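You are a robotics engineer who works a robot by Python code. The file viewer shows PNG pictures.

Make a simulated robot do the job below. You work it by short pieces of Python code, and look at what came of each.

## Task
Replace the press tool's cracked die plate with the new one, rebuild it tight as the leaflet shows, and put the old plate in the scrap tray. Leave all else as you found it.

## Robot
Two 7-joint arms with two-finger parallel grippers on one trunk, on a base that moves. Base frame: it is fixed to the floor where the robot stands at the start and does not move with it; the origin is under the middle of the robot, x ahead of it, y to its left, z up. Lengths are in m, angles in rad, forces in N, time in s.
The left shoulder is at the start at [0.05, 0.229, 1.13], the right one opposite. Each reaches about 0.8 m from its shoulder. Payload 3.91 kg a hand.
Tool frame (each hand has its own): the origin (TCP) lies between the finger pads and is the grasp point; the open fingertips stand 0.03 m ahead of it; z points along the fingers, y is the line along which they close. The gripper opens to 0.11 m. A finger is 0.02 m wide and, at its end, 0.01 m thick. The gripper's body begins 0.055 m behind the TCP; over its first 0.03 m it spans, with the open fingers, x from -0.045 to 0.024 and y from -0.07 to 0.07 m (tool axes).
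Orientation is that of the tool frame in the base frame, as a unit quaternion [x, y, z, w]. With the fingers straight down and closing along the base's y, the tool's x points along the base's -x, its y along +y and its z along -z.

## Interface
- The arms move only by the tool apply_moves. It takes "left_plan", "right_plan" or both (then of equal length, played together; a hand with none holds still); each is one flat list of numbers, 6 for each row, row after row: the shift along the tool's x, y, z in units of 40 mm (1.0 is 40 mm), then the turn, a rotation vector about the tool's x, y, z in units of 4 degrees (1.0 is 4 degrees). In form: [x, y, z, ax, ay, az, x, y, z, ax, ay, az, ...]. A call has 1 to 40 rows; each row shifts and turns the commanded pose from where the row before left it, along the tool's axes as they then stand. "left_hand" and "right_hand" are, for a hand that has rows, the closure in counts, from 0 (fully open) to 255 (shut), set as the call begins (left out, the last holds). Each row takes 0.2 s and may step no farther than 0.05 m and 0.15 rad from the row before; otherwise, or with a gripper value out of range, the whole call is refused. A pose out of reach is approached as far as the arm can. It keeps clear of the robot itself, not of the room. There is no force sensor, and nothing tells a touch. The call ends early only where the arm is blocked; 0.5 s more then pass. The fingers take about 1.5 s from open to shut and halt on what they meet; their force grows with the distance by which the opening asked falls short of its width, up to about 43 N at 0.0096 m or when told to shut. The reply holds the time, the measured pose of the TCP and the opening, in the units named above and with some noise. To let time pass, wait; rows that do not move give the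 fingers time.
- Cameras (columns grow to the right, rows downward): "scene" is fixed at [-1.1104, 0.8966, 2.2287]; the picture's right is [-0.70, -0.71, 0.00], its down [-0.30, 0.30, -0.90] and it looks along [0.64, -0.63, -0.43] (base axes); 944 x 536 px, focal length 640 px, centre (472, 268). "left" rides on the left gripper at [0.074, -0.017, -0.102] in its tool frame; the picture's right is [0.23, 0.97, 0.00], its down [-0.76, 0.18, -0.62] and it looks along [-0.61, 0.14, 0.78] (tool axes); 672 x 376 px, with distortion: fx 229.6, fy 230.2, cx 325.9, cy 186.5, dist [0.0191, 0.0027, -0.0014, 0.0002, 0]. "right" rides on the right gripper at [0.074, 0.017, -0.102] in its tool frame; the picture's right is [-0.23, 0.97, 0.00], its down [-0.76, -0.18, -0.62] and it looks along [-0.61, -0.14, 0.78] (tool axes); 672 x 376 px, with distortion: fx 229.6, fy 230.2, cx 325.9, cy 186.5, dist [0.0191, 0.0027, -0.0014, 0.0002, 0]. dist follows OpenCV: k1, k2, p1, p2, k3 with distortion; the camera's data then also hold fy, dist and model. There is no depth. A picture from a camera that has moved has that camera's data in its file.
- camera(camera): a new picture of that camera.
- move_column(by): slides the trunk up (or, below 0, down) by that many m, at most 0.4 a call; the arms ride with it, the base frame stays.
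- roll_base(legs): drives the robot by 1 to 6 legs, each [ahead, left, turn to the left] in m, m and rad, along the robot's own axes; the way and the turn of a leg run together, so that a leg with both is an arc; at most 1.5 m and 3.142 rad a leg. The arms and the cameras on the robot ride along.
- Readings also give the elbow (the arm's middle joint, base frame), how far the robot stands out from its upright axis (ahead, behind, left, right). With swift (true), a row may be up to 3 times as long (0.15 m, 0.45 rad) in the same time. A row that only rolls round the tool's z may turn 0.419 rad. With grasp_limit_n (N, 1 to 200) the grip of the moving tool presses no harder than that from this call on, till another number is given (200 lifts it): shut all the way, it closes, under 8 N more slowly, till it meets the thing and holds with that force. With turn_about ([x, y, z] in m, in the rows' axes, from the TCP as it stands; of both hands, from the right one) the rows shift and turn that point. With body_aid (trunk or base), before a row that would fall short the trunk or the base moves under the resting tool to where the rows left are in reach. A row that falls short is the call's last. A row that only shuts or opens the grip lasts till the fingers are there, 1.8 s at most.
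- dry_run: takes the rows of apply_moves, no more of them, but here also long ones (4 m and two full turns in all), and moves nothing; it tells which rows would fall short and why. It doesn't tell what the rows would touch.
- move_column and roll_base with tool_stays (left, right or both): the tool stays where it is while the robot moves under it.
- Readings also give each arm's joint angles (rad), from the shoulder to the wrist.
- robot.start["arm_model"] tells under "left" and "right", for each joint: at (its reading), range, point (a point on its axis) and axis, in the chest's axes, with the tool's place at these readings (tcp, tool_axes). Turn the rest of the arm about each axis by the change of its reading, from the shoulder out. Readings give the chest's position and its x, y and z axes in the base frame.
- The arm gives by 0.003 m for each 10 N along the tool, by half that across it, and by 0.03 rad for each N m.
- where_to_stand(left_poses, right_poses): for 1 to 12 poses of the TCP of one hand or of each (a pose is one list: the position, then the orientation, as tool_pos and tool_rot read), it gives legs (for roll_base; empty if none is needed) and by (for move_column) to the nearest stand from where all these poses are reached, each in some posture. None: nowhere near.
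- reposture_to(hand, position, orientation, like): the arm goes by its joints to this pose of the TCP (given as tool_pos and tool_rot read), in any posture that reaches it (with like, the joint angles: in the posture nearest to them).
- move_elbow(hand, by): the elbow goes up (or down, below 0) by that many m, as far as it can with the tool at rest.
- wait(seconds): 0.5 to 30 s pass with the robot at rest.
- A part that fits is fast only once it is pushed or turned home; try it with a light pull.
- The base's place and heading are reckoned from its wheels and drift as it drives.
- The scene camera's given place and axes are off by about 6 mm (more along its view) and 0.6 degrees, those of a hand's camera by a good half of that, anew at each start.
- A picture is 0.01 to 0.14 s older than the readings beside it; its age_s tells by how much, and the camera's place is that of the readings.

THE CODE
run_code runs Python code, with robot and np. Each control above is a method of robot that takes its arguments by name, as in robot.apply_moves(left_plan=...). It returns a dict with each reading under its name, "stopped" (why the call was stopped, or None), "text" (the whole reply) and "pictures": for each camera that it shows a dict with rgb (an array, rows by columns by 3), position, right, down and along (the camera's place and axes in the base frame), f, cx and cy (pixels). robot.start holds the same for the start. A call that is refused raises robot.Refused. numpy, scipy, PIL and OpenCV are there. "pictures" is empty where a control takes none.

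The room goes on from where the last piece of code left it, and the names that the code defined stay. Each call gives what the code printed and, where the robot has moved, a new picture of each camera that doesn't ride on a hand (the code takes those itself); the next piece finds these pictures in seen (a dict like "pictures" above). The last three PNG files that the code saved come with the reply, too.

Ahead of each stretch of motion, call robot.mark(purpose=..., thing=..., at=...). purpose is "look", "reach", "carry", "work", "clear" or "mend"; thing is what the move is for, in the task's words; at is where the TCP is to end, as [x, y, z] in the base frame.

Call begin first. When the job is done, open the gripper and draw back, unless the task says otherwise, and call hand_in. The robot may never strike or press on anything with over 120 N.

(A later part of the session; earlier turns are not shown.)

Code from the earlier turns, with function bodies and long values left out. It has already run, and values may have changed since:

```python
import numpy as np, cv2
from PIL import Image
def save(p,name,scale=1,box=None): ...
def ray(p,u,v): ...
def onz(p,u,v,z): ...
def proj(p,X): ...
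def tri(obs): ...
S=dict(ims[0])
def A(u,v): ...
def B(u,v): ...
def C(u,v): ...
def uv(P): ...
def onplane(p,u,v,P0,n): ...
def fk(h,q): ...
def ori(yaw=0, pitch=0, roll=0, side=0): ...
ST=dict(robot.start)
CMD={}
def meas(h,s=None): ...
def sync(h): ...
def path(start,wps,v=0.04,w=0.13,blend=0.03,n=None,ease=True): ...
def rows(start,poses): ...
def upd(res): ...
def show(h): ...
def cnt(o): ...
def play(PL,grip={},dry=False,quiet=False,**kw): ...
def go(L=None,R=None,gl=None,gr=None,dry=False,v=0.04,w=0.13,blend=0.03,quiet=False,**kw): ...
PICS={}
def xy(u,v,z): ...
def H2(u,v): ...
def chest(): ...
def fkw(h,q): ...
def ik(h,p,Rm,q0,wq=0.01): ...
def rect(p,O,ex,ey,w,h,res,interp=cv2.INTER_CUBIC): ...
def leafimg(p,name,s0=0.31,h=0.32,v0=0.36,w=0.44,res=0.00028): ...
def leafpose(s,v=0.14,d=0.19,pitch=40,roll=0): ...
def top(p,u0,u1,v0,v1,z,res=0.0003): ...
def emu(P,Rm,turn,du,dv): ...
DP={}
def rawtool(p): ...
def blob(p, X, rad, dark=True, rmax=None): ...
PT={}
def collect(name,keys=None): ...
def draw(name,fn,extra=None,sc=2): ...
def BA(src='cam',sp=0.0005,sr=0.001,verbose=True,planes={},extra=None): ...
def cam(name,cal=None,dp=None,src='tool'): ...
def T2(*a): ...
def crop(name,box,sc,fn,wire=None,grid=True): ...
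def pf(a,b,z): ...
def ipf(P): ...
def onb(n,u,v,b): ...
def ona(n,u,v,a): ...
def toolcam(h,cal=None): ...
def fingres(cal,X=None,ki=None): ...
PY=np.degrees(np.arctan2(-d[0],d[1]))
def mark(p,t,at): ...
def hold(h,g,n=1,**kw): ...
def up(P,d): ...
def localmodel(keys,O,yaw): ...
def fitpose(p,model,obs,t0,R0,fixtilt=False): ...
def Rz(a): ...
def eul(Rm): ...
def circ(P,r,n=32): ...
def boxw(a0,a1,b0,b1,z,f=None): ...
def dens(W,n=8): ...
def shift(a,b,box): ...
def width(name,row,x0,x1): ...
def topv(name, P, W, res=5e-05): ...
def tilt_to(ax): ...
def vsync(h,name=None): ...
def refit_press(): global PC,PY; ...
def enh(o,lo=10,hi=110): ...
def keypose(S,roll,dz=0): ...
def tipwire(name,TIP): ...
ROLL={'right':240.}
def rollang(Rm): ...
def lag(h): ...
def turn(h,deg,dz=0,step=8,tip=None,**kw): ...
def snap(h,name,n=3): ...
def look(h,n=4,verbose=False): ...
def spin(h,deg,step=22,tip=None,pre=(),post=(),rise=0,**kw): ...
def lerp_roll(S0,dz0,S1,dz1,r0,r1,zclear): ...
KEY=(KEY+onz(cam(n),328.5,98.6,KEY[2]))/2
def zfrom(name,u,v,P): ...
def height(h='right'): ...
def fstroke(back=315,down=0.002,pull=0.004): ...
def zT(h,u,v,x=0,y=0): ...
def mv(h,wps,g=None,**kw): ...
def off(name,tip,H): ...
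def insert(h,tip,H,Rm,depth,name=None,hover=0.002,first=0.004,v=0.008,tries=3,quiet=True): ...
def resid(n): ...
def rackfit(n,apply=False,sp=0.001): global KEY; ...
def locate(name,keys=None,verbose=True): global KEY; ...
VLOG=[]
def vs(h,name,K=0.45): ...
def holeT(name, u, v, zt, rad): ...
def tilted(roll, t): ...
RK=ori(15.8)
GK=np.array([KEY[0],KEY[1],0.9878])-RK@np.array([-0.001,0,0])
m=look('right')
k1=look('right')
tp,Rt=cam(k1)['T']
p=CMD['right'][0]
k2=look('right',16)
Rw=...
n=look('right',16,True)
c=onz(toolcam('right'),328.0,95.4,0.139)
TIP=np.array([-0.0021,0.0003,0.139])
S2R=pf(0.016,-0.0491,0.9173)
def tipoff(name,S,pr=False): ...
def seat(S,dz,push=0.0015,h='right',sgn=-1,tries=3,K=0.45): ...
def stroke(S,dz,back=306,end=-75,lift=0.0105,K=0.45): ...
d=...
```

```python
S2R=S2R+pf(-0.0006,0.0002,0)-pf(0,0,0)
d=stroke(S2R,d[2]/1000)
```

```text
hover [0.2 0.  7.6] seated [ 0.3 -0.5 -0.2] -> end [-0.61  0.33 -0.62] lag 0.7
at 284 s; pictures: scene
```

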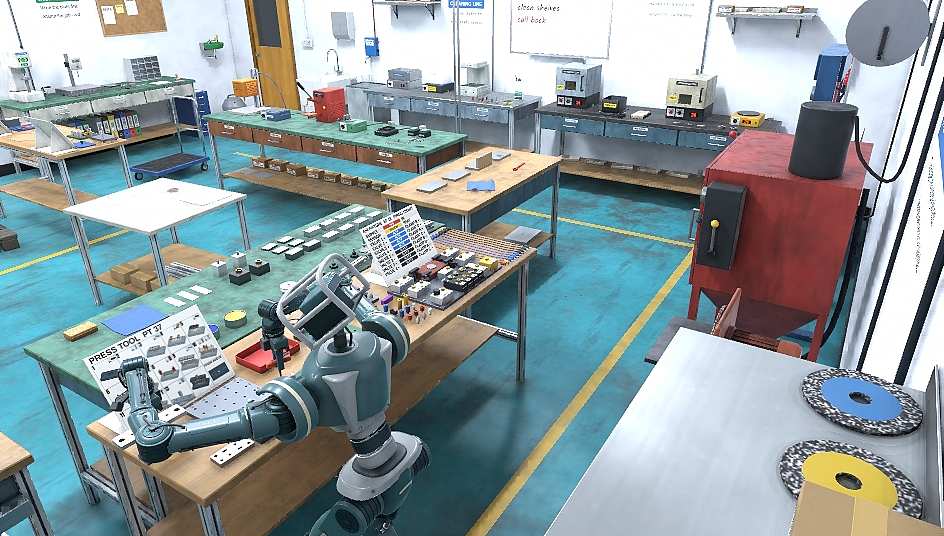

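```python
S2L=pf(-0.0166,0.0492,0.9173)
Rw=[keypose(S2R,-75,0.014)+(0.008,),keypose(S2R*0.75+S2L*0.25,20,0.02),keypose(S2R*0.4+S2L*0.6,130,0.02),keypose(S2L,240,0.012),keypose(S2L,240,0.005)+(0.008,)]
mark('carry','hex key',Rw[-1][0])
go(R=Rw,w=0.35,v=0.02,blend=0.006,swift=True,quiet=True);ROLL['right']=240
n=look('right',12,True);tipoff(n,S2L,True)
Image.fromarray(np.hstack([enh(crop(n,(316,85,340,109),16,None),10,140),enh(crop(n,(316,85,340,109),16,None,[circ(S2L,.0065),tipwire(n,TIP)]),10,140)])).save('a.png')
mark('work','stripper screw (left)',keypose(S2L,240,-0.006)[0])
d=stroke(S2L,-0.006,back=0,K=0.6)
for b in (306,306,306,306,306,186):
    if d is None: break
    d=stroke(S2L,d[2]/1000,back=b)
```

```text
r_106 rack/grey 0 10 dp [ 1.69 -2.27  0.5 ] [-0.05 -0.    0.  ] rack [0. 0.] rms 0.06 
r_106 tip off mm [ 1.02 -0.65  5.  ]
hover [ 1.  -0.6  5. ] seated [-0.2 -0.1 -6.6] -> end [-0.86 -0.15 -5.09] lag -0.3
no holes seen in r_112
no holes seen in r_113
hover [-0.   0.4  4.3] seated [-0.8  0.3  2. ] retry [-1.8  1.3  2. ] retry [-2.5  0.8 -0.9] retry [-0.4 -0.4 -1. ] NOT SEATED
at 302 s; pictures: scene, a.png
```

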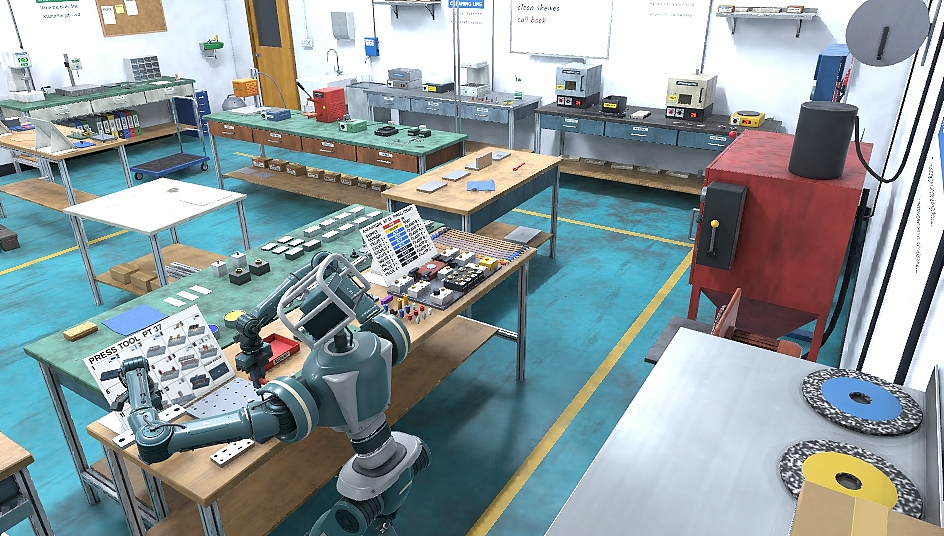

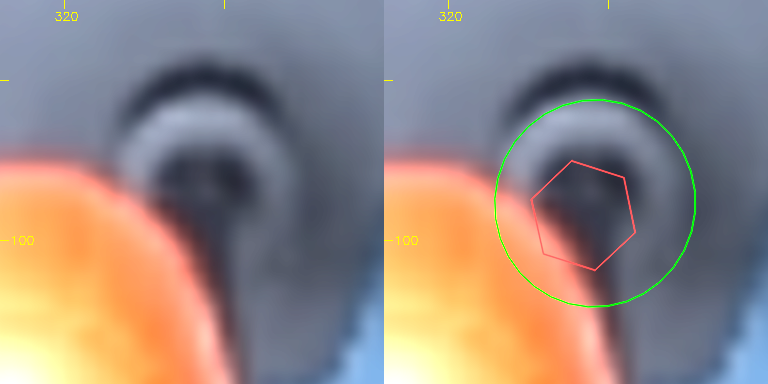

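```python
n=look('right',24,True);tipoff(n,S2L,True);show('right');print(ROLL)
Image.fromarray(np.hstack([enh(crop(m,(316,85,340,109),14,None),10,140) for m in ('r_107','r_110','r_111','r_112',n)])).save('a.png')
Image.fromarray(np.hstack([crop(m,(290,85,350,200),6,None) for m in ('r_106','r_111',n)])).save('b.png')
```

```text
r_115 rack/grey 2 0 dp [ 2.95 -0.52  0.52] [-0.02 -0.02  0.  ] rack [-0.  0.] rms 0.08 
r_115 tip off mm [-0.44 -0.4  -1.03]
right t=302.4 pos [0.5624 0.2063 1.0547] err mm [-5.1  2.   5. ] rot err deg [-0.37  0.87 -0.15] open 0.0153 q [ 2.37 -0.04 -1.96  1.7  -0.74  1.18  1.32]
{'right': 171}
at 302 s; pictures: a.png, b.png
```

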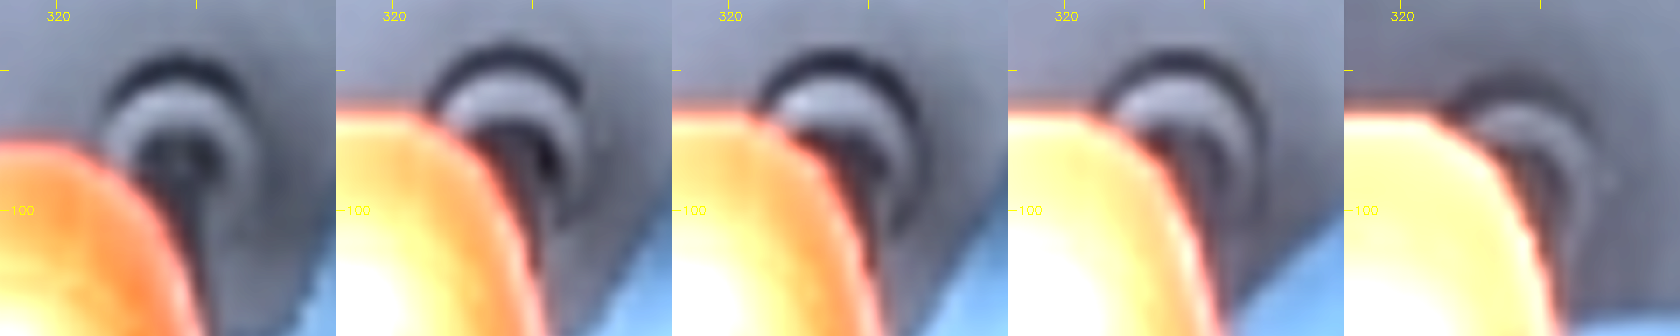

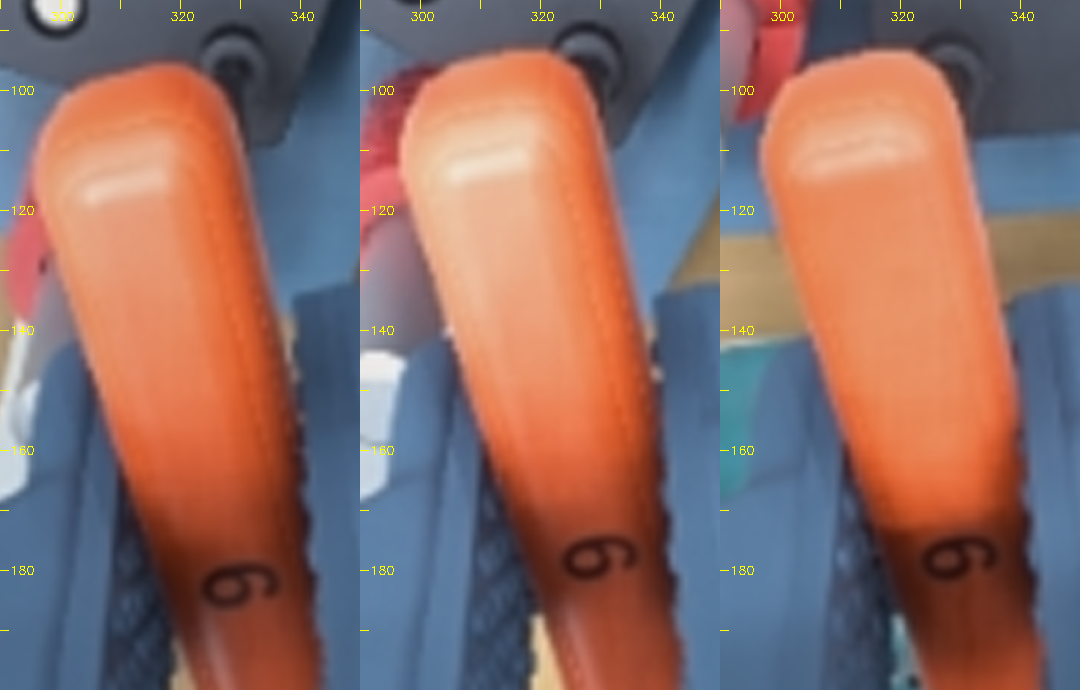

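```python
def labelpos(name):
    def f(m):
        g=PICS[m]['rgb'][...,0].astype(np.float32);g=np.log(g+8);return g-cv2.GaussianBlur(g,(0,0),3)
    T=f(k2)[177:189,323:339];I=f(name)[160:205,316:346]
    T=cv2.resize(T,None,fx=4,fy=4,interpolation=cv2.INTER_CUBIC);I=cv2.resize(I,None,fx=4,fy=4,interpolation=cv2.INTER_CUBIC)
    _,s,_,l_=cv2.minMaxLoc(cv2.matchTemplate(I,T,cv2.TM_CCOEFF_NORMED));return 330.0+l_[0]/4-7,182.8+l_[1]/4-17,s
for m in (k2,'r_84','r_104','r_106','r_108','r_109','r_110',n):
    u,v,s=labelpos(m);print(m,u,v,round(s,2),zT('right',u,v,-0.0016)[2]+0.1408)
def keylen(name):
    u,v,s=labelpos(name);L=zT('right',u,v,-0.0016)[2]+0.1408
    if s>0.5 and abs(L-TIP[2])>0.0007: print('[key length now %.4f]'%L,end=' ');TIP[2]=L
keylen(n);print(TIP)
_seat=seat
def seat(S,dz,push=0.0015,h='right',sgn=-1,tries=2,K=0.45):
    n=look(h);keylen(n);d0=tipoff(n,S);vs(h,n,K)
    go(R=[keypose(S,ROLL[h],dz+0.007)+(0.005,),keypose(S,ROLL[h],dz-push)+(0.004,)],blend=0,quiet=True)
    n=look(h);d=tipoff(n,S);s='hover %s seated %s'%(d0.round(1),d.round(1))
    for i in range(tries):
        if d[2]<dz*1000+2.2: break
        p,Rm=CMD[h];o_=(pf(-d[0]/1000,-d[1]/1000,0)-pf(0,0,0))*(0.6 if n in DP and i==0 else 0);c=p+Rm@TIP+o_
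        o=[(up(c,z)-Rm@Rz(sgn*a)@TIP,Rm@Rz(sgn*a)) for a,z in ((5,0.003),(10,0.002),(16,0.001),(20,0))]
        play({h:o},quiet=True);ROLL[h]+=sgn*20;n=look(h);d=tipoff(n,S);s+=' retry %s'%d.round(1)
    print(s,end=' ');return d
def unseat(back,lift=0.0105):
    sg=np.sign(back);p,Rm=CMD['right'];n_=int(np.ceil(abs(back-3*sg)/22))+1;wt=np.ones(n_);wt[0]=wt[-1]=0.5;wt=wt/wt.sum()*(back-3*sg)
    pl=[0,0,-0.002/0.04,0,0,3*sg/4, 0,0,-0.005/0.04,0,0,0, 0,0,-(lift-0.007)/0.04,0,0,0]
    for a in wt: pl+=[0,0,0,0,0,a/4]
    upd(robot.apply_moves(right_plan=[float(x) for x in pl],turn_about=[float(x) for x in TIP]))
    c=p+Rm@TIP-Rm[:,2]*lift;Q=Rm@Rz(back);CMD['right']=(c-Q@TIP,Q);ROLL['right']+=back
def stroke(S,dz,back=306,end=-75,K=0.45):
    if back: unseat(back)
    d=seat(S,dz,K=K)
    if d[2]>dz*1000+2.2: print('NOT SEATED');return None
    r=spin('right',end-ROLL['right'],step=20)
    n=look('right');keylen(n);d=tipoff(n,S);print('-> end',d.round(2),'lag %.1f'%lag('right'));return None if r.get('stopped') else d
mark('work','stripper screw (left)',keypose(S2L,-75,-0.005)[0])
go(R=[keypose(S2L,171,-0.0068)+(0.004,)],quiet=True)
spin('right',-75-171,step=20);n=look('right');keylen(n);d=tipoff(n,S2L,True)
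```

```text
r_83 330.0 182.8 1.0 0.13932647966059913
r_84 330.0 182.55 0.96 0.1395474585452274
r_104 330.0 182.55 0.97 0.1395474585452274
r_106 330.0 182.55 0.97 0.1395474585452274
r_108 330.0 182.55 0.97 0.1395474585452274
r_109 330.0 182.55 0.96 0.1395474585452274
r_110 330.0 178.05 0.96 0.1436324424184739
r_115 330.0 178.05 0.96 0.1436324424184739
[key length now 0.1436] [-0.0021  0.0003  0.1436]
r_116 tip off mm [-0.16  0.11 -4.28]
at 306 s; pictures: scene
```

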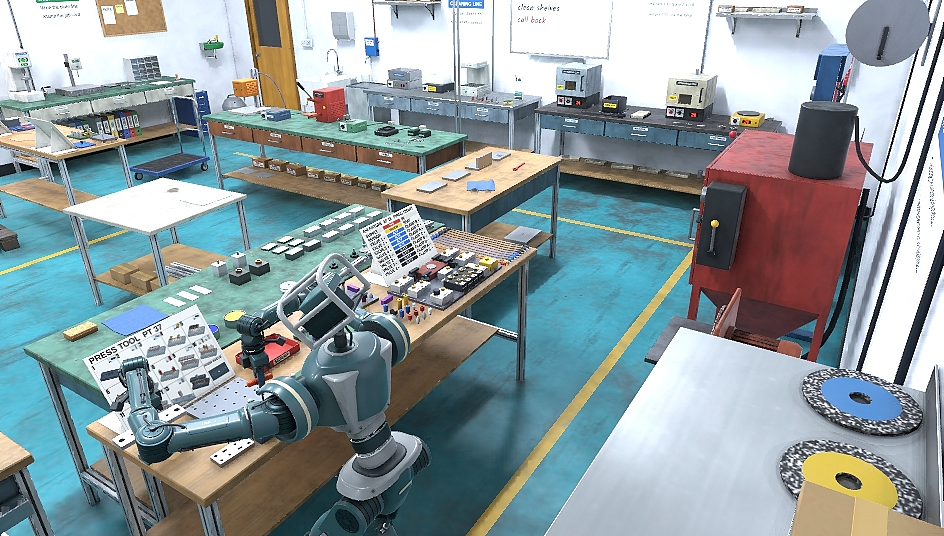

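```python
for b in (306,306,306,306,186):
    d=stroke(S2L,d[2]/1000,back=b)
    if d is None: break
```

```text
hover [ 0.5 -0.9  3.9] seated [-0.1 -0.1 -4.1] -> end [-0.36  0.23 -3.22] lag 0.0
hover [-0.7  2.   3.9] seated [-0.  -0.1 -3.7] -> end [-0.48 -0.1  -2.67] lag -0.3
hover [1.3 0.2 5.4] seated [-0.1 -0.8 -2.1] -> end [-0.47 -0.06 -1.56] lag -0.2
hover [-0.7 -0.6  7.3] seated [-0.  -0.5 -1.7] -> end [-0.64  0.12 -0.1 ] lag 0.4
hover [0.2 1.2 7.3] seated [0.2 0.4 0.5] -> end [-0.89 -0.32 -0.18] lag 0.0
at 348 s; pictures: scene
```

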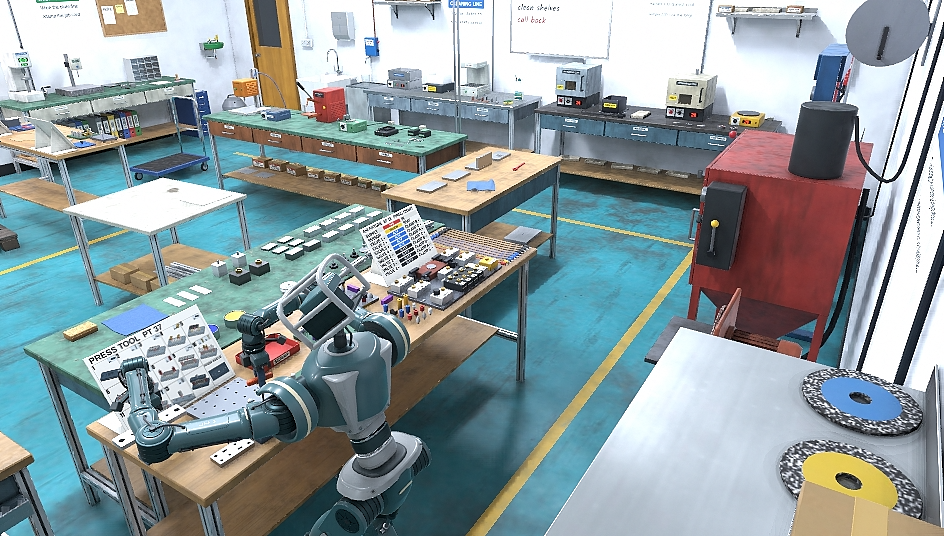

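```python
def putkey(via,fin=True):
    global KEY
    RKEY=PY-16.5
    Rw=via+[keypose(KEY,RKEY,0.05),keypose(KEY,RKEY,0.012)+(0.025,),keypose(KEY,RKEY,0.005)+(0.008,)]
    mark('carry','hex key',keypose(KEY,RKEY,-0.02)[0])
    go(R=Rw,blend=0.02,quiet=True);ROLL['right']=RKEY
    n=look('right');keylen(n);vs('right',n,0.3)
    return insert('right',TIP,KEY,ori(PY,0,RKEY),0.0205,n,hover=0.004)
def insert(h,tip,H,Rm,depth,name=None,hover=0.002,first=0.004,v=0.008,tries=3,K=0.45):
    P=lambda dz:(up(H,dz)-Rm@tip,Rm)
    n=name or look(h);d=off(n,tip,H)
    if d[2]>hover*1000+4:
        vs(h,n,K);mv(h,[P(hover+min(0.008,d[2]/2000))+(0.015,),P(hover)+(0.006,)],blend=0.003,quiet=True);n=look(h);d=off(n,tip,H)
    for i in range(tries):
        vs(h,n,K);mv(h,[P(0.0012)+(0.003,),P(-first)+(0.003,)],blend=0,quiet=True);n=look(h);d=off(n,tip,H)
        if d[2]<-first*1000*0.5: break
        print('stopped at the mouth')
        p,Q=CMD[h];mv(h,[(up(p,first+0.0015),Q,0.004)],quiet=True);n=look(h);d=off(n,tip,H)
    else: return False,n
    if depth>first:
        p,Q=CMD[h];mv(h,[(up(p,-(depth-first)),Q,v)],quiet=True);n=look(h);d=off(n,tip,H)
    return d[2]<-depth*1000+3.5,n
ok,n=putkey([keypose(S2L,-72,0.004)+(0.004,),keypose(S2L,-72,0.016)+(0.008,),keypose(pf(0.02,0.0,0.9173),-60,0.04),keypose(pf(0.06,-0.09,0.9173),-40,0.04)])
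print(ok)
if ok:
    mark('clear','hex key',up(CMD['right'][0],0.05))
    hold('right',cnt(0.03),quiet=True)
    Rw=[(up(CMD['right'][0],0.045),None),(pf(0.04,-0.18,1.06),ori(PY,0,10)),(pf(0.0,-0.03,1.035),ori(PY,0,0))]
    mark('reach','stripper screw (right)',up(S2R,0.028))
    go(R=Rw,blend=0.03);ROLL['right']=0
    n=look('right',12,True);crop(n,(230,40,520,200),5,'a.png')
```

```text
r_132 off mm [-3.51  1.06  5.24]
r_133 off mm [ 0.88  0.29 -1.54]
stopped at the mouth
r_134 off mm [-0.69 -0.64  1.21]
r_135 off mm [ 1.05 -0.54 -1.18]
stopped at the mouth
r_136 off mm [1.07 0.07 2.24]
r_137 off mm [-0.14 -0.47 -4.1 ]
r_138 off mm [ -0.61   0.6  -21.02]
True
right t=361.5 pos [0.5927 0.1285 1.0365] err mm [ 1.9 -0.3  1.5] rot err deg [-0.36  0.2  -0.38] open 0.0302 q [ 1.87  0.31 -1.55  1.94 -1.25  1.58 -1.42]
r_139 rack/grey 9 8 dp [-1.01  0.42  0.28] [ 0.1  -0.   -0.03] rack [ 0.21 -0.14] rms 0.06
at 362 s; pictures: scene, a.png
```

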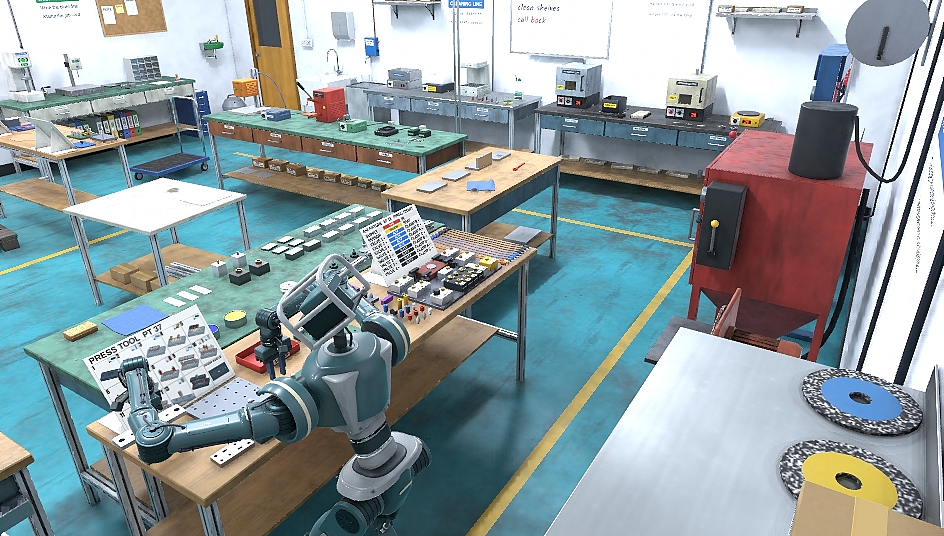

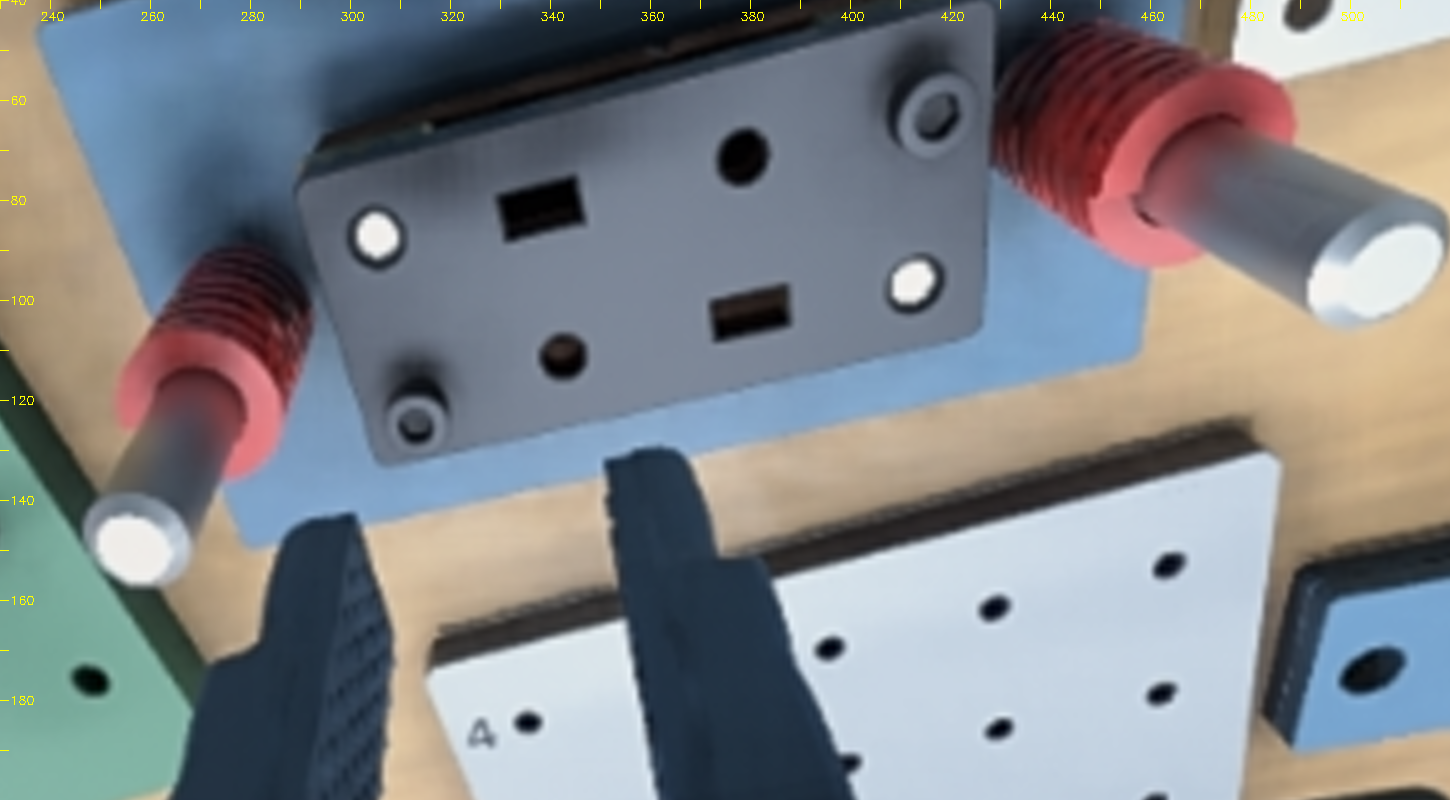

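```python
E=np.array([x[2] for x in VLOG if x[0]=='right']);print('resid sd',E.std(0).round(2),'lag1',[round(np.corrcoef(E[:-1,i],E[1:,i])[0,1],2) for i in range(3)])
print(zfrom(n,313.3,124.2,S2R),zfrom(n,417,62.8,S2L))
PICS['strip1']=PICS[n];DP['strip1']=DP[n]
for nm,U in dict(dowR=(305.4,87.3),dowL=(412.6,96.6),rnd1=(378.4,71.2),rnd2=(342.6,111.3),rect1=(338.2,81.8),rect2=(380,102.6)).items(): print(nm,ipf(onz(cam(n),*U,0.9095)))
vs('right',n)
R90=ori(PY,0,90);Z3=np.zeros(3)
G=pf(0.0157,-0.0489,0.9435)
go(R=[(pf(0.012,-0.045,1.03),ori(PY,0,60)),(up(G,0.05),R90),(up(G,0.02),R90,0.015)],gr=cnt(0.023),w=0.145,blend=0.01,quiet=True)
m=look('right');off(m,Z3,G);vs('right',m)
go(R=[(G,R90,0.01)],quiet=True)
m=look('right');off(m,Z3,G)
hold('right',255)
m1=look('right');off(m1,Z3,G)
mark('carry','stripper screw (right)',up(PT['k12'],0.055))
go(R=[(up(CMD['right'][0],0.006),None,0.004)],quiet=True)
m2=look('right');d=off(m2,Z3,G)
Image.fromarray(np.hstack([crop(x,(280,100,380,200),5,None) for x in (m,m2)])).save('a.png')
```

```text
resid sd [1.23 0.8  0.74] lag1 [np.float64(0.27), np.float64(0.11), np.float64(-0.21)]
(np.float64(0.921876968356965), array([0.0683, 0.311 ])) (np.float64(0.9227610366773651), array([ 0.3479, -0.2162]))
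dowR [-0.016  -0.0483  0.9095]
dowL [0.0156 0.0493 0.9095]
rnd1 [-0.0141  0.0194  0.9095]
rnd2 [ 0.0142 -0.0185  0.9095]
rect1 [-0.0137 -0.0174  0.9095]
rect2 [0.0141 0.0186 0.9095]
r_140 off mm [ 2.03  0.79 18.61]
r_141 off mm [ 0.83  0.23 -0.61]
right t=366.4 pos [0.6088 0.1121 0.9424] err mm [-0.5 -0.6 -1.1] rot err deg [-0.01  0.16 -0.13] open 0.0118 q [ 1.85  0.34 -1.84  2.   -1.4   1.31  0.11]
r_142 off mm [ 0.98 -0.32 -0.87]
r_143 off mm [0.87 0.15 5.26]
at 367 s; pictures: scene, a.png
```

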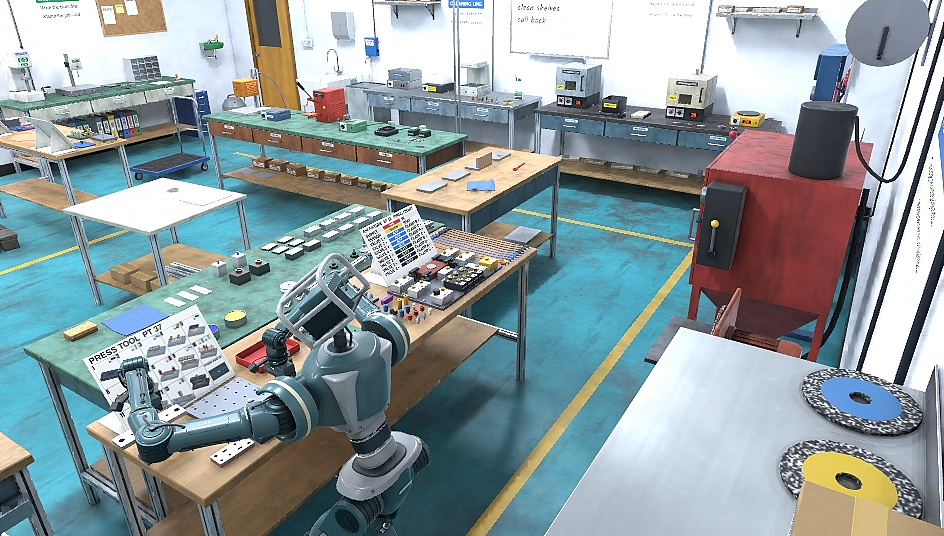

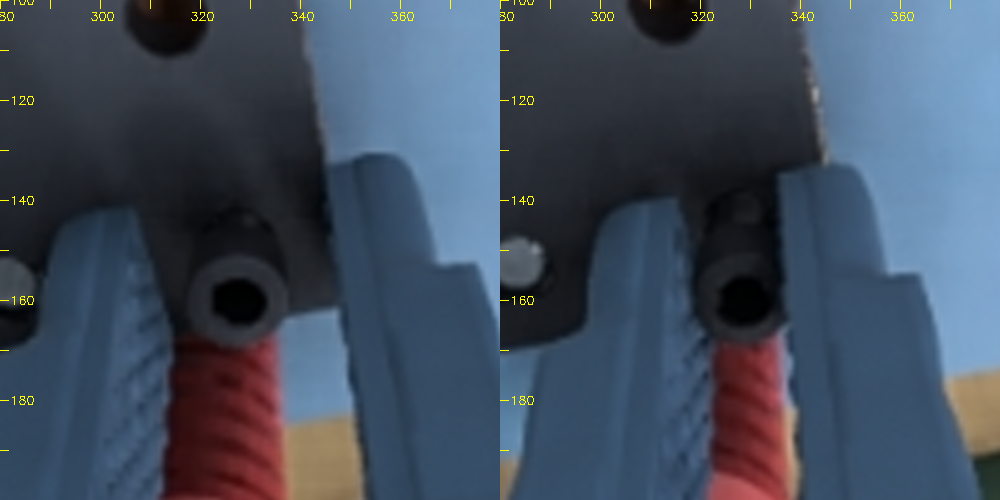

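```python
def dxy(a,b): return pf(a,b,0)-pf(0,0,0)
def insert(h,tip,H,Rm,depth,name=None,hover=0.003,first=0.0035,v=0.008,tries=3,K=0.45):
    P=lambda dz:(up(H,dz)-Rm@tip,Rm)
    n=name or look(h);d=off(n,tip,H)
    if d[2]>hover*1000+4:
        vs(h,n,K);mv(h,[P(hover+min(0.008,d[2]/2000))+(0.015,),P(hover)+(0.006,)],blend=0.003,quiet=True);n=look(h);d=off(n,tip,H)
    vs(h,n,K);mv(h,[P(0.0012)+(0.003,),P(-first)+(0.003,)],blend=0,quiet=True);n=look(h);d=off(n,tip,H)
    for i in range(tries+1):
        if d[2]<-first*1000*0.6: break
        if i==tries: return False,n
        print('at the mouth: sliding in');p,Q=CMD[h];e=-dxy(d[0],d[1])/1000
        if i==0: o=[(up(p+e*f,z),Q) for f,z in ((0.8,0.0015),(1.6,0.001),(1.0,0.0005),(0.5,0))]
        else: o=[(up(p+e*0.5+dxy(np.cos(t),np.sin(t))*0.0008*i,0.0012),Q) for t in np.arange(6)*1.1]+[(p+e*0.3,Q)]
        play({h:o},quiet=True);n=look(h);d=off(n,tip,H)
    if depth>first:
        p,Q=CMD[h];mv(h,[(up(p,-(depth-first)),Q,v)],quiet=True);n=look(h);d=off(n,tip,H)
    return d[2]<-depth*1000+3.5,n
p=CMD['right'][0];K=PT['k12']
Rw=[(up(p,0.05),R90,0.012),(up(p,0.088),R90),(pf(0.03,-0.15,1.035),R90),(up(K,0.135),R90),(up(K,0.088),R90,0.02)]
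go(R=Rw,blend=0.02);ROLL['right']=90
n=look('right',8,True);crop(n,(295,100,365,180),7,'a.png')
```

```text
right t=370.6 pos [ 0.676  -0.0883  0.9578] err mm [ 0.1 -0.1 -0.9] rot err deg [-0.17  0.15 -0.13] open 0.0118 q [ 1.89  1.06 -1.88  2.18 -1.46  1.46 -0.4 ]
r_144 rack/grey 5 0 dp [ 0.47  2.11 -0.21] [-0.   -0.02 -0.12] rack [-0. -0.] rms 0.11
at 371 s; pictures: scene, a.png
```

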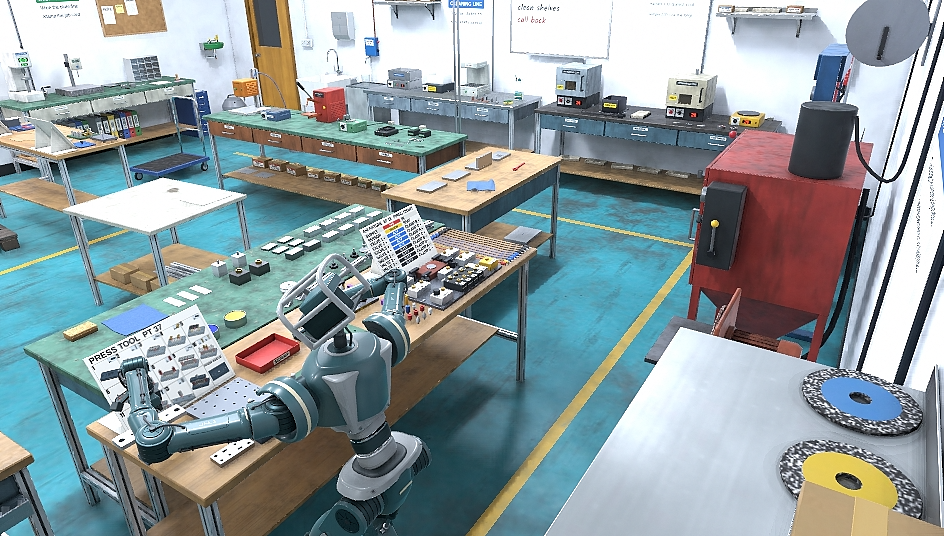

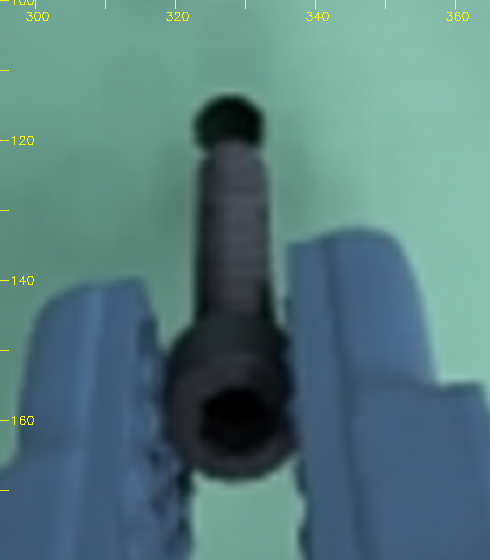

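```python
hd=onz(toolcam('right'),328.6,160,0.0201);tipL=zT('right',328.2,123.8,hd[0]);print(hd,tipL,tipL[2]-hd[2]);LLONG=tipL[2]-hd[2]
ok,n=insert('right',tipL,PT['k12'],R90,0.016,n);print(ok)
if ok:
    mark('clear','stripper screw (right)',up(CMD['right'][0],0.04))
    hold('right',cnt(0.023),quiet=True)
    G=pf(-0.016,0.0491,0.9435);p=CMD['right'][0]
    Rw=[(up(p,0.04),R90),(pf(0.02,-0.17,1.035),R90),(pf(-0.01,0.02,1.035),R90),(up(G,0.06),R90),(up(G,0.02),R90,0.015)]
    mark('reach','stripper screw (left)',G)
    go(R=Rw,blend=0.025,quiet=True)
    m=look('right',4,True);off(m,Z3,G);vs('right',m,0.6);crop(m,(200,0,460,230),3,'a.png',[circ(up(G,-0.021),.0065)])
```

```text
[-0.0006 -0.0002  0.0201] [-0.0006 -0.0001  0.0736] 0.053491099146408025
r_144 off mm [ 0.6   1.08 13.31]
r_145 off mm [0.62 0.26 2.5 ]
r_146 off mm [-0.11  0.75 -3.94]
r_147 off mm [  0.55   0.67 -15.9 ]
True
r_148 rack/grey 0 8 dp [ 1.11  1.15 -0.37] [0.03 0.02 0.  ] rack [0. 0.] rms 0.05 
r_148 off mm [ 0.87  1.26 19.53]
at 378 s; pictures: scene, a.png
```

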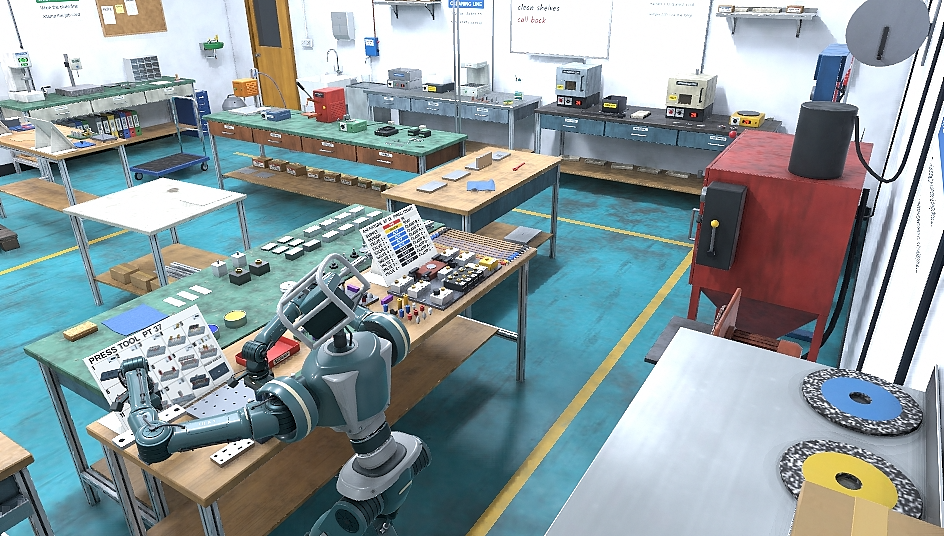

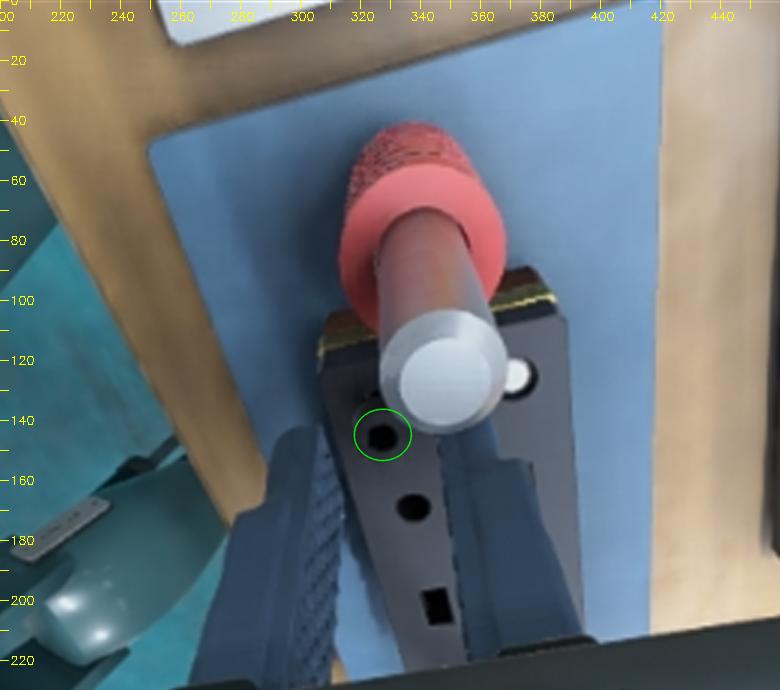

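```python
go(R=[(G,R90,0.01)],quiet=True)
hold('right',255,quiet=True);print(ST['right_opening'])
m1=look('right');d1=off(m1,Z3,G)
K=PT['k21']
mark('carry','stripper screw (left)',up(K,0.055))
go(R=[(up(CMD['right'][0],0.006),None,0.004)],quiet=True)
m2=look('right');d=off(m2,Z3,G)
if d[2]-d1[2]>3:
    p=CMD['right'][0]
    Rw=[(up(p,0.05),R90,0.012),(up(p,0.085),R90),(pf(-0.045,-0.06,1.037),R90),(pf(-0.035,-0.17,1.035),R90),(up(K,0.135),R90),(up(K,0.086),R90,0.02)]
    go(R=Rw,blend=0.02,quiet=True)
    n=look('right',8,True);crop(n,(295,100,365,180),7,'a.png')
    print(zT('right',328,120,0),1.0)
```

```text
0.0118
r_149 off mm [-0.22 -0.86  0.24]
r_150 off mm [ 0.8  -1.14  8.14]
r_151 rack/grey 5 0 dp [1.02 1.56 0.29] [-0.02 -0.03 -0.09] rack [-0. -0.] rms 0.10 
[ 0.     -0.      0.0797] 1.0
at 384 s; pictures: scene, a.png
```

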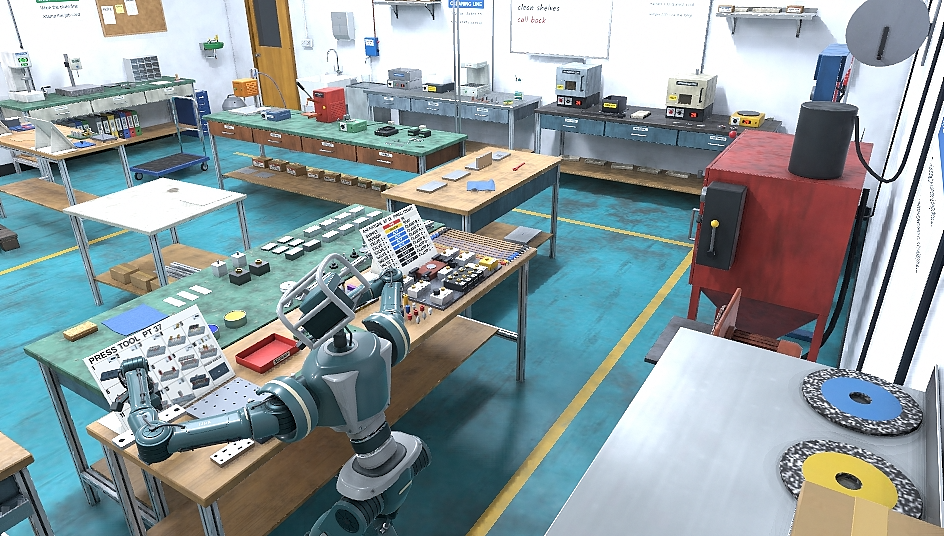

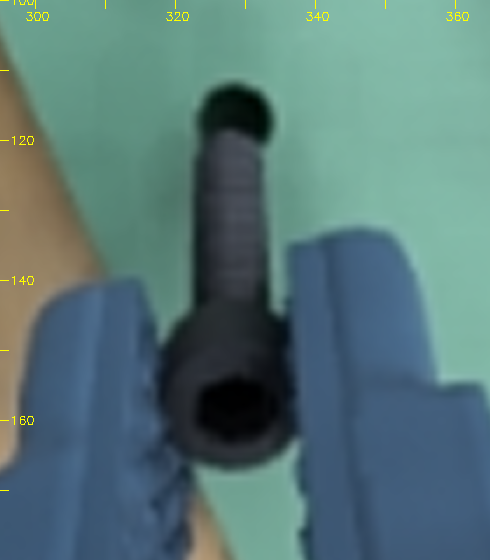

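```python
tipL=onz(toolcam('right'),327.8,122.3,0.0747);print(tipL)
ok,n=insert('right',tipL,PT['k21'],R90,0.016,n);print(ok)
if ok:
    mark('clear','stripper screw (left)',up(CMD['right'][0],0.04))
    hold('right',cnt(0.024),quiet=True)
    G=pf(0,0,0.9245);p=CMD['right'][0]
    Rw=[(up(p,0.045),R90),(pf(-0.02,-0.16,1.04),R90),(pf(0,-0.03,1.04),R90),(up(G,0.085),R90),(up(G,0.035),R90,0.02)]
    mark('reach','stripper',G)
    go(R=Rw[:1],quiet=True) if False else None
    PL=path(CMD['right'],Rw,0.04,0.13,0.025)
    play({'right':PL[:3]},quiet=True) if False else None
    go(R=Rw,gr=cnt(0.078),blend=0.025,quiet=True)
    m=look('right',8,True);off(m,Z3,G);vs('right',m,0.6);crop(m,(230,0,460,230),4,'a.png',[dens(boxw(-.029,.029,-.061,.061,0.9095))]+[circ(pf(s*0.016,s*0.049,0.9095),.0052) for s in (1,-1)])
```

```text
[ 0.0002 -0.0002  0.0747]
r_151 off mm [-0.67  0.28 10.8 ]
r_152 off mm [ 0.46 -0.27  4.76]
r_153 off mm [ 0.53 -0.29 -3.1 ]
r_154 off mm [  0.72   0.31 -16.15]
True
r_155 rack/grey 0 6 dp [0.19 1.9  0.28] [ 0.04  0.   -0.06] rack [0. 0.] rms 0.06 
r_155 off mm [-0.92  0.1  34.18]
at 390 s; pictures: scene, a.png
```

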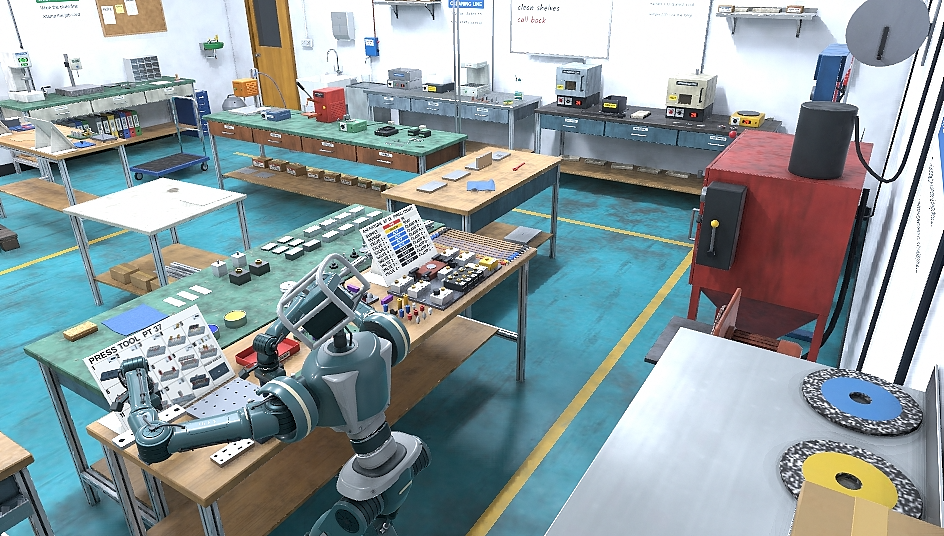

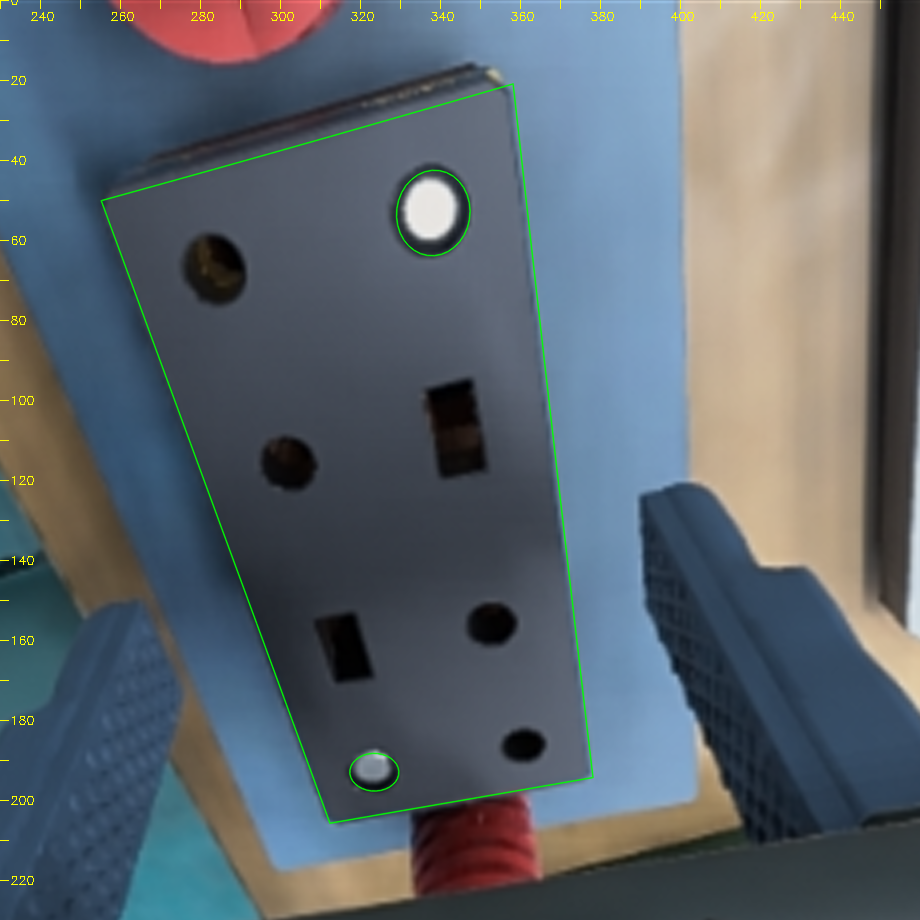

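```python
def zlines(b,zs,a0=-0.025,a1=0.025): return [np.array([pf(a,b,z) for a in np.linspace(a0,a1,3)]) for z in zs]
def sideview(name,b,res=0.0001):
    return rect(cam(name),pf(-0.035,b,0.92),dxy(1,0),np.array([0,0,-1.]),0.07,0.06,res)
o=np.hstack([sideview('strip0',-0.061),sideview('r_148',0.061)]);o=np.clip(o*1.8,0,255).astype(np.uint8)
for z in range(865,921,5): cv2.putText(o,str(z),(0,int((920-z)*10)+4),0,0.45,(255,255,0),1);cv2.line(o,(32,(920-z)*10),(50,(920-z)*10),(255,255,0),1);cv2.line(o,(700,(920-z)*10),(720,(920-z)*10),(255,255,0),1)
Image.fromarray(o).save('a.png')
for nm,U in (('r1',(565,436)),('r1',(745,398)),('r1',(750,440))): print('tray',uv(onz(cam('r1'),*H2(*U),0.878)))
print(uv(tri([(cam('l1'),*H2(222,421)),(S,*B(85,695))])[0]))
```

```text
tray [ 0.8649 -0.33    0.878 ]
tray [ 0.8513 -0.1375  0.878 ]
tray [ 0.9194 -0.1374  0.878 ]
[ 1.03   -0.1635  0.8556]
at 390 s; pictures: a.png
```

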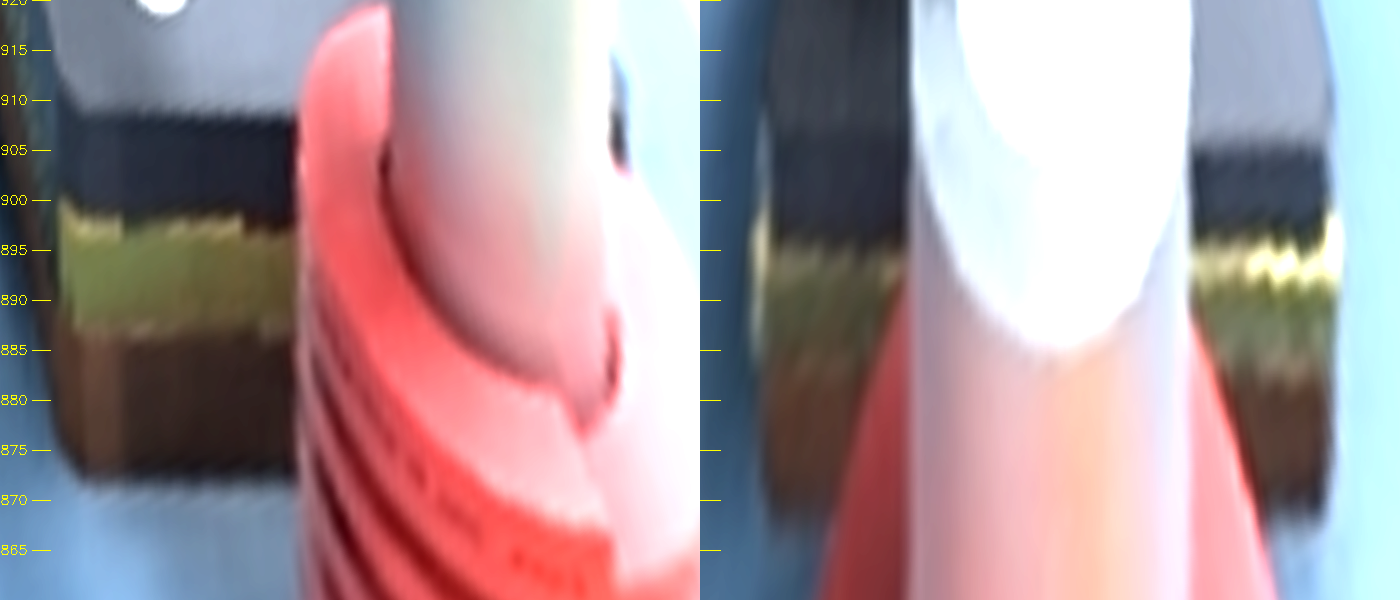

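```python
GS=pf(0,0,0.9295)
go(R=[(GS,R90,0.012)],quiet=True)
hold('right',255,quiet=True);print(ST['right_opening'])
s1=look('right',8);d1=off(s1,Z3,GS)
SP=xy(0.797,-0.24,0.8812)
mark('carry','stripper',SP)
go(R=[(up(CMD['right'][0],0.016),None,0.005)],quiet=True)
s2=look('right',8);d=off(s2,Z3,GS)
if d[2]>12:
    Rw=[(up(GS,0.035),R90,0.02),(pf(0.11,-0.01,0.968),R90),(up(SP,0.075)+dxy(0,0.02),R90),(up(SP,0.012),R90,0.025),(up(SP,-0.0003),R90,0.007)]
    go(R=Rw,blend=0.025)
    s3=look('right',8,True);off(s3,Z3,SP)
    Image.fromarray(np.hstack([crop(x,(240,0,420,230),3,None) for x in (s1,s2,s3)])).save('a.png')
```

```text
0.0579
r_156 off mm [ 0.41 -0.56  2.41]
r_157 off mm [ 1.6  -2.05 16.88]
right t=397.3 pos [ 0.8315 -0.0498  0.8814] err mm [ 0.6 -1.   0.5] rot err deg [-0.26  0.22  0.36] open 0.0579 q [ 1.68  0.7  -1.92  1.46 -1.45  1.3  -0.76]
r_158 rack/grey 2 0 dp [ 1.03  1.07 -0.05] [0.02 0.   0.01] rack [-0. -0.] rms 0.06 
r_158 off mm [ 1.59 -0.22  0.15]
at 397 s; pictures: scene, a.png
```

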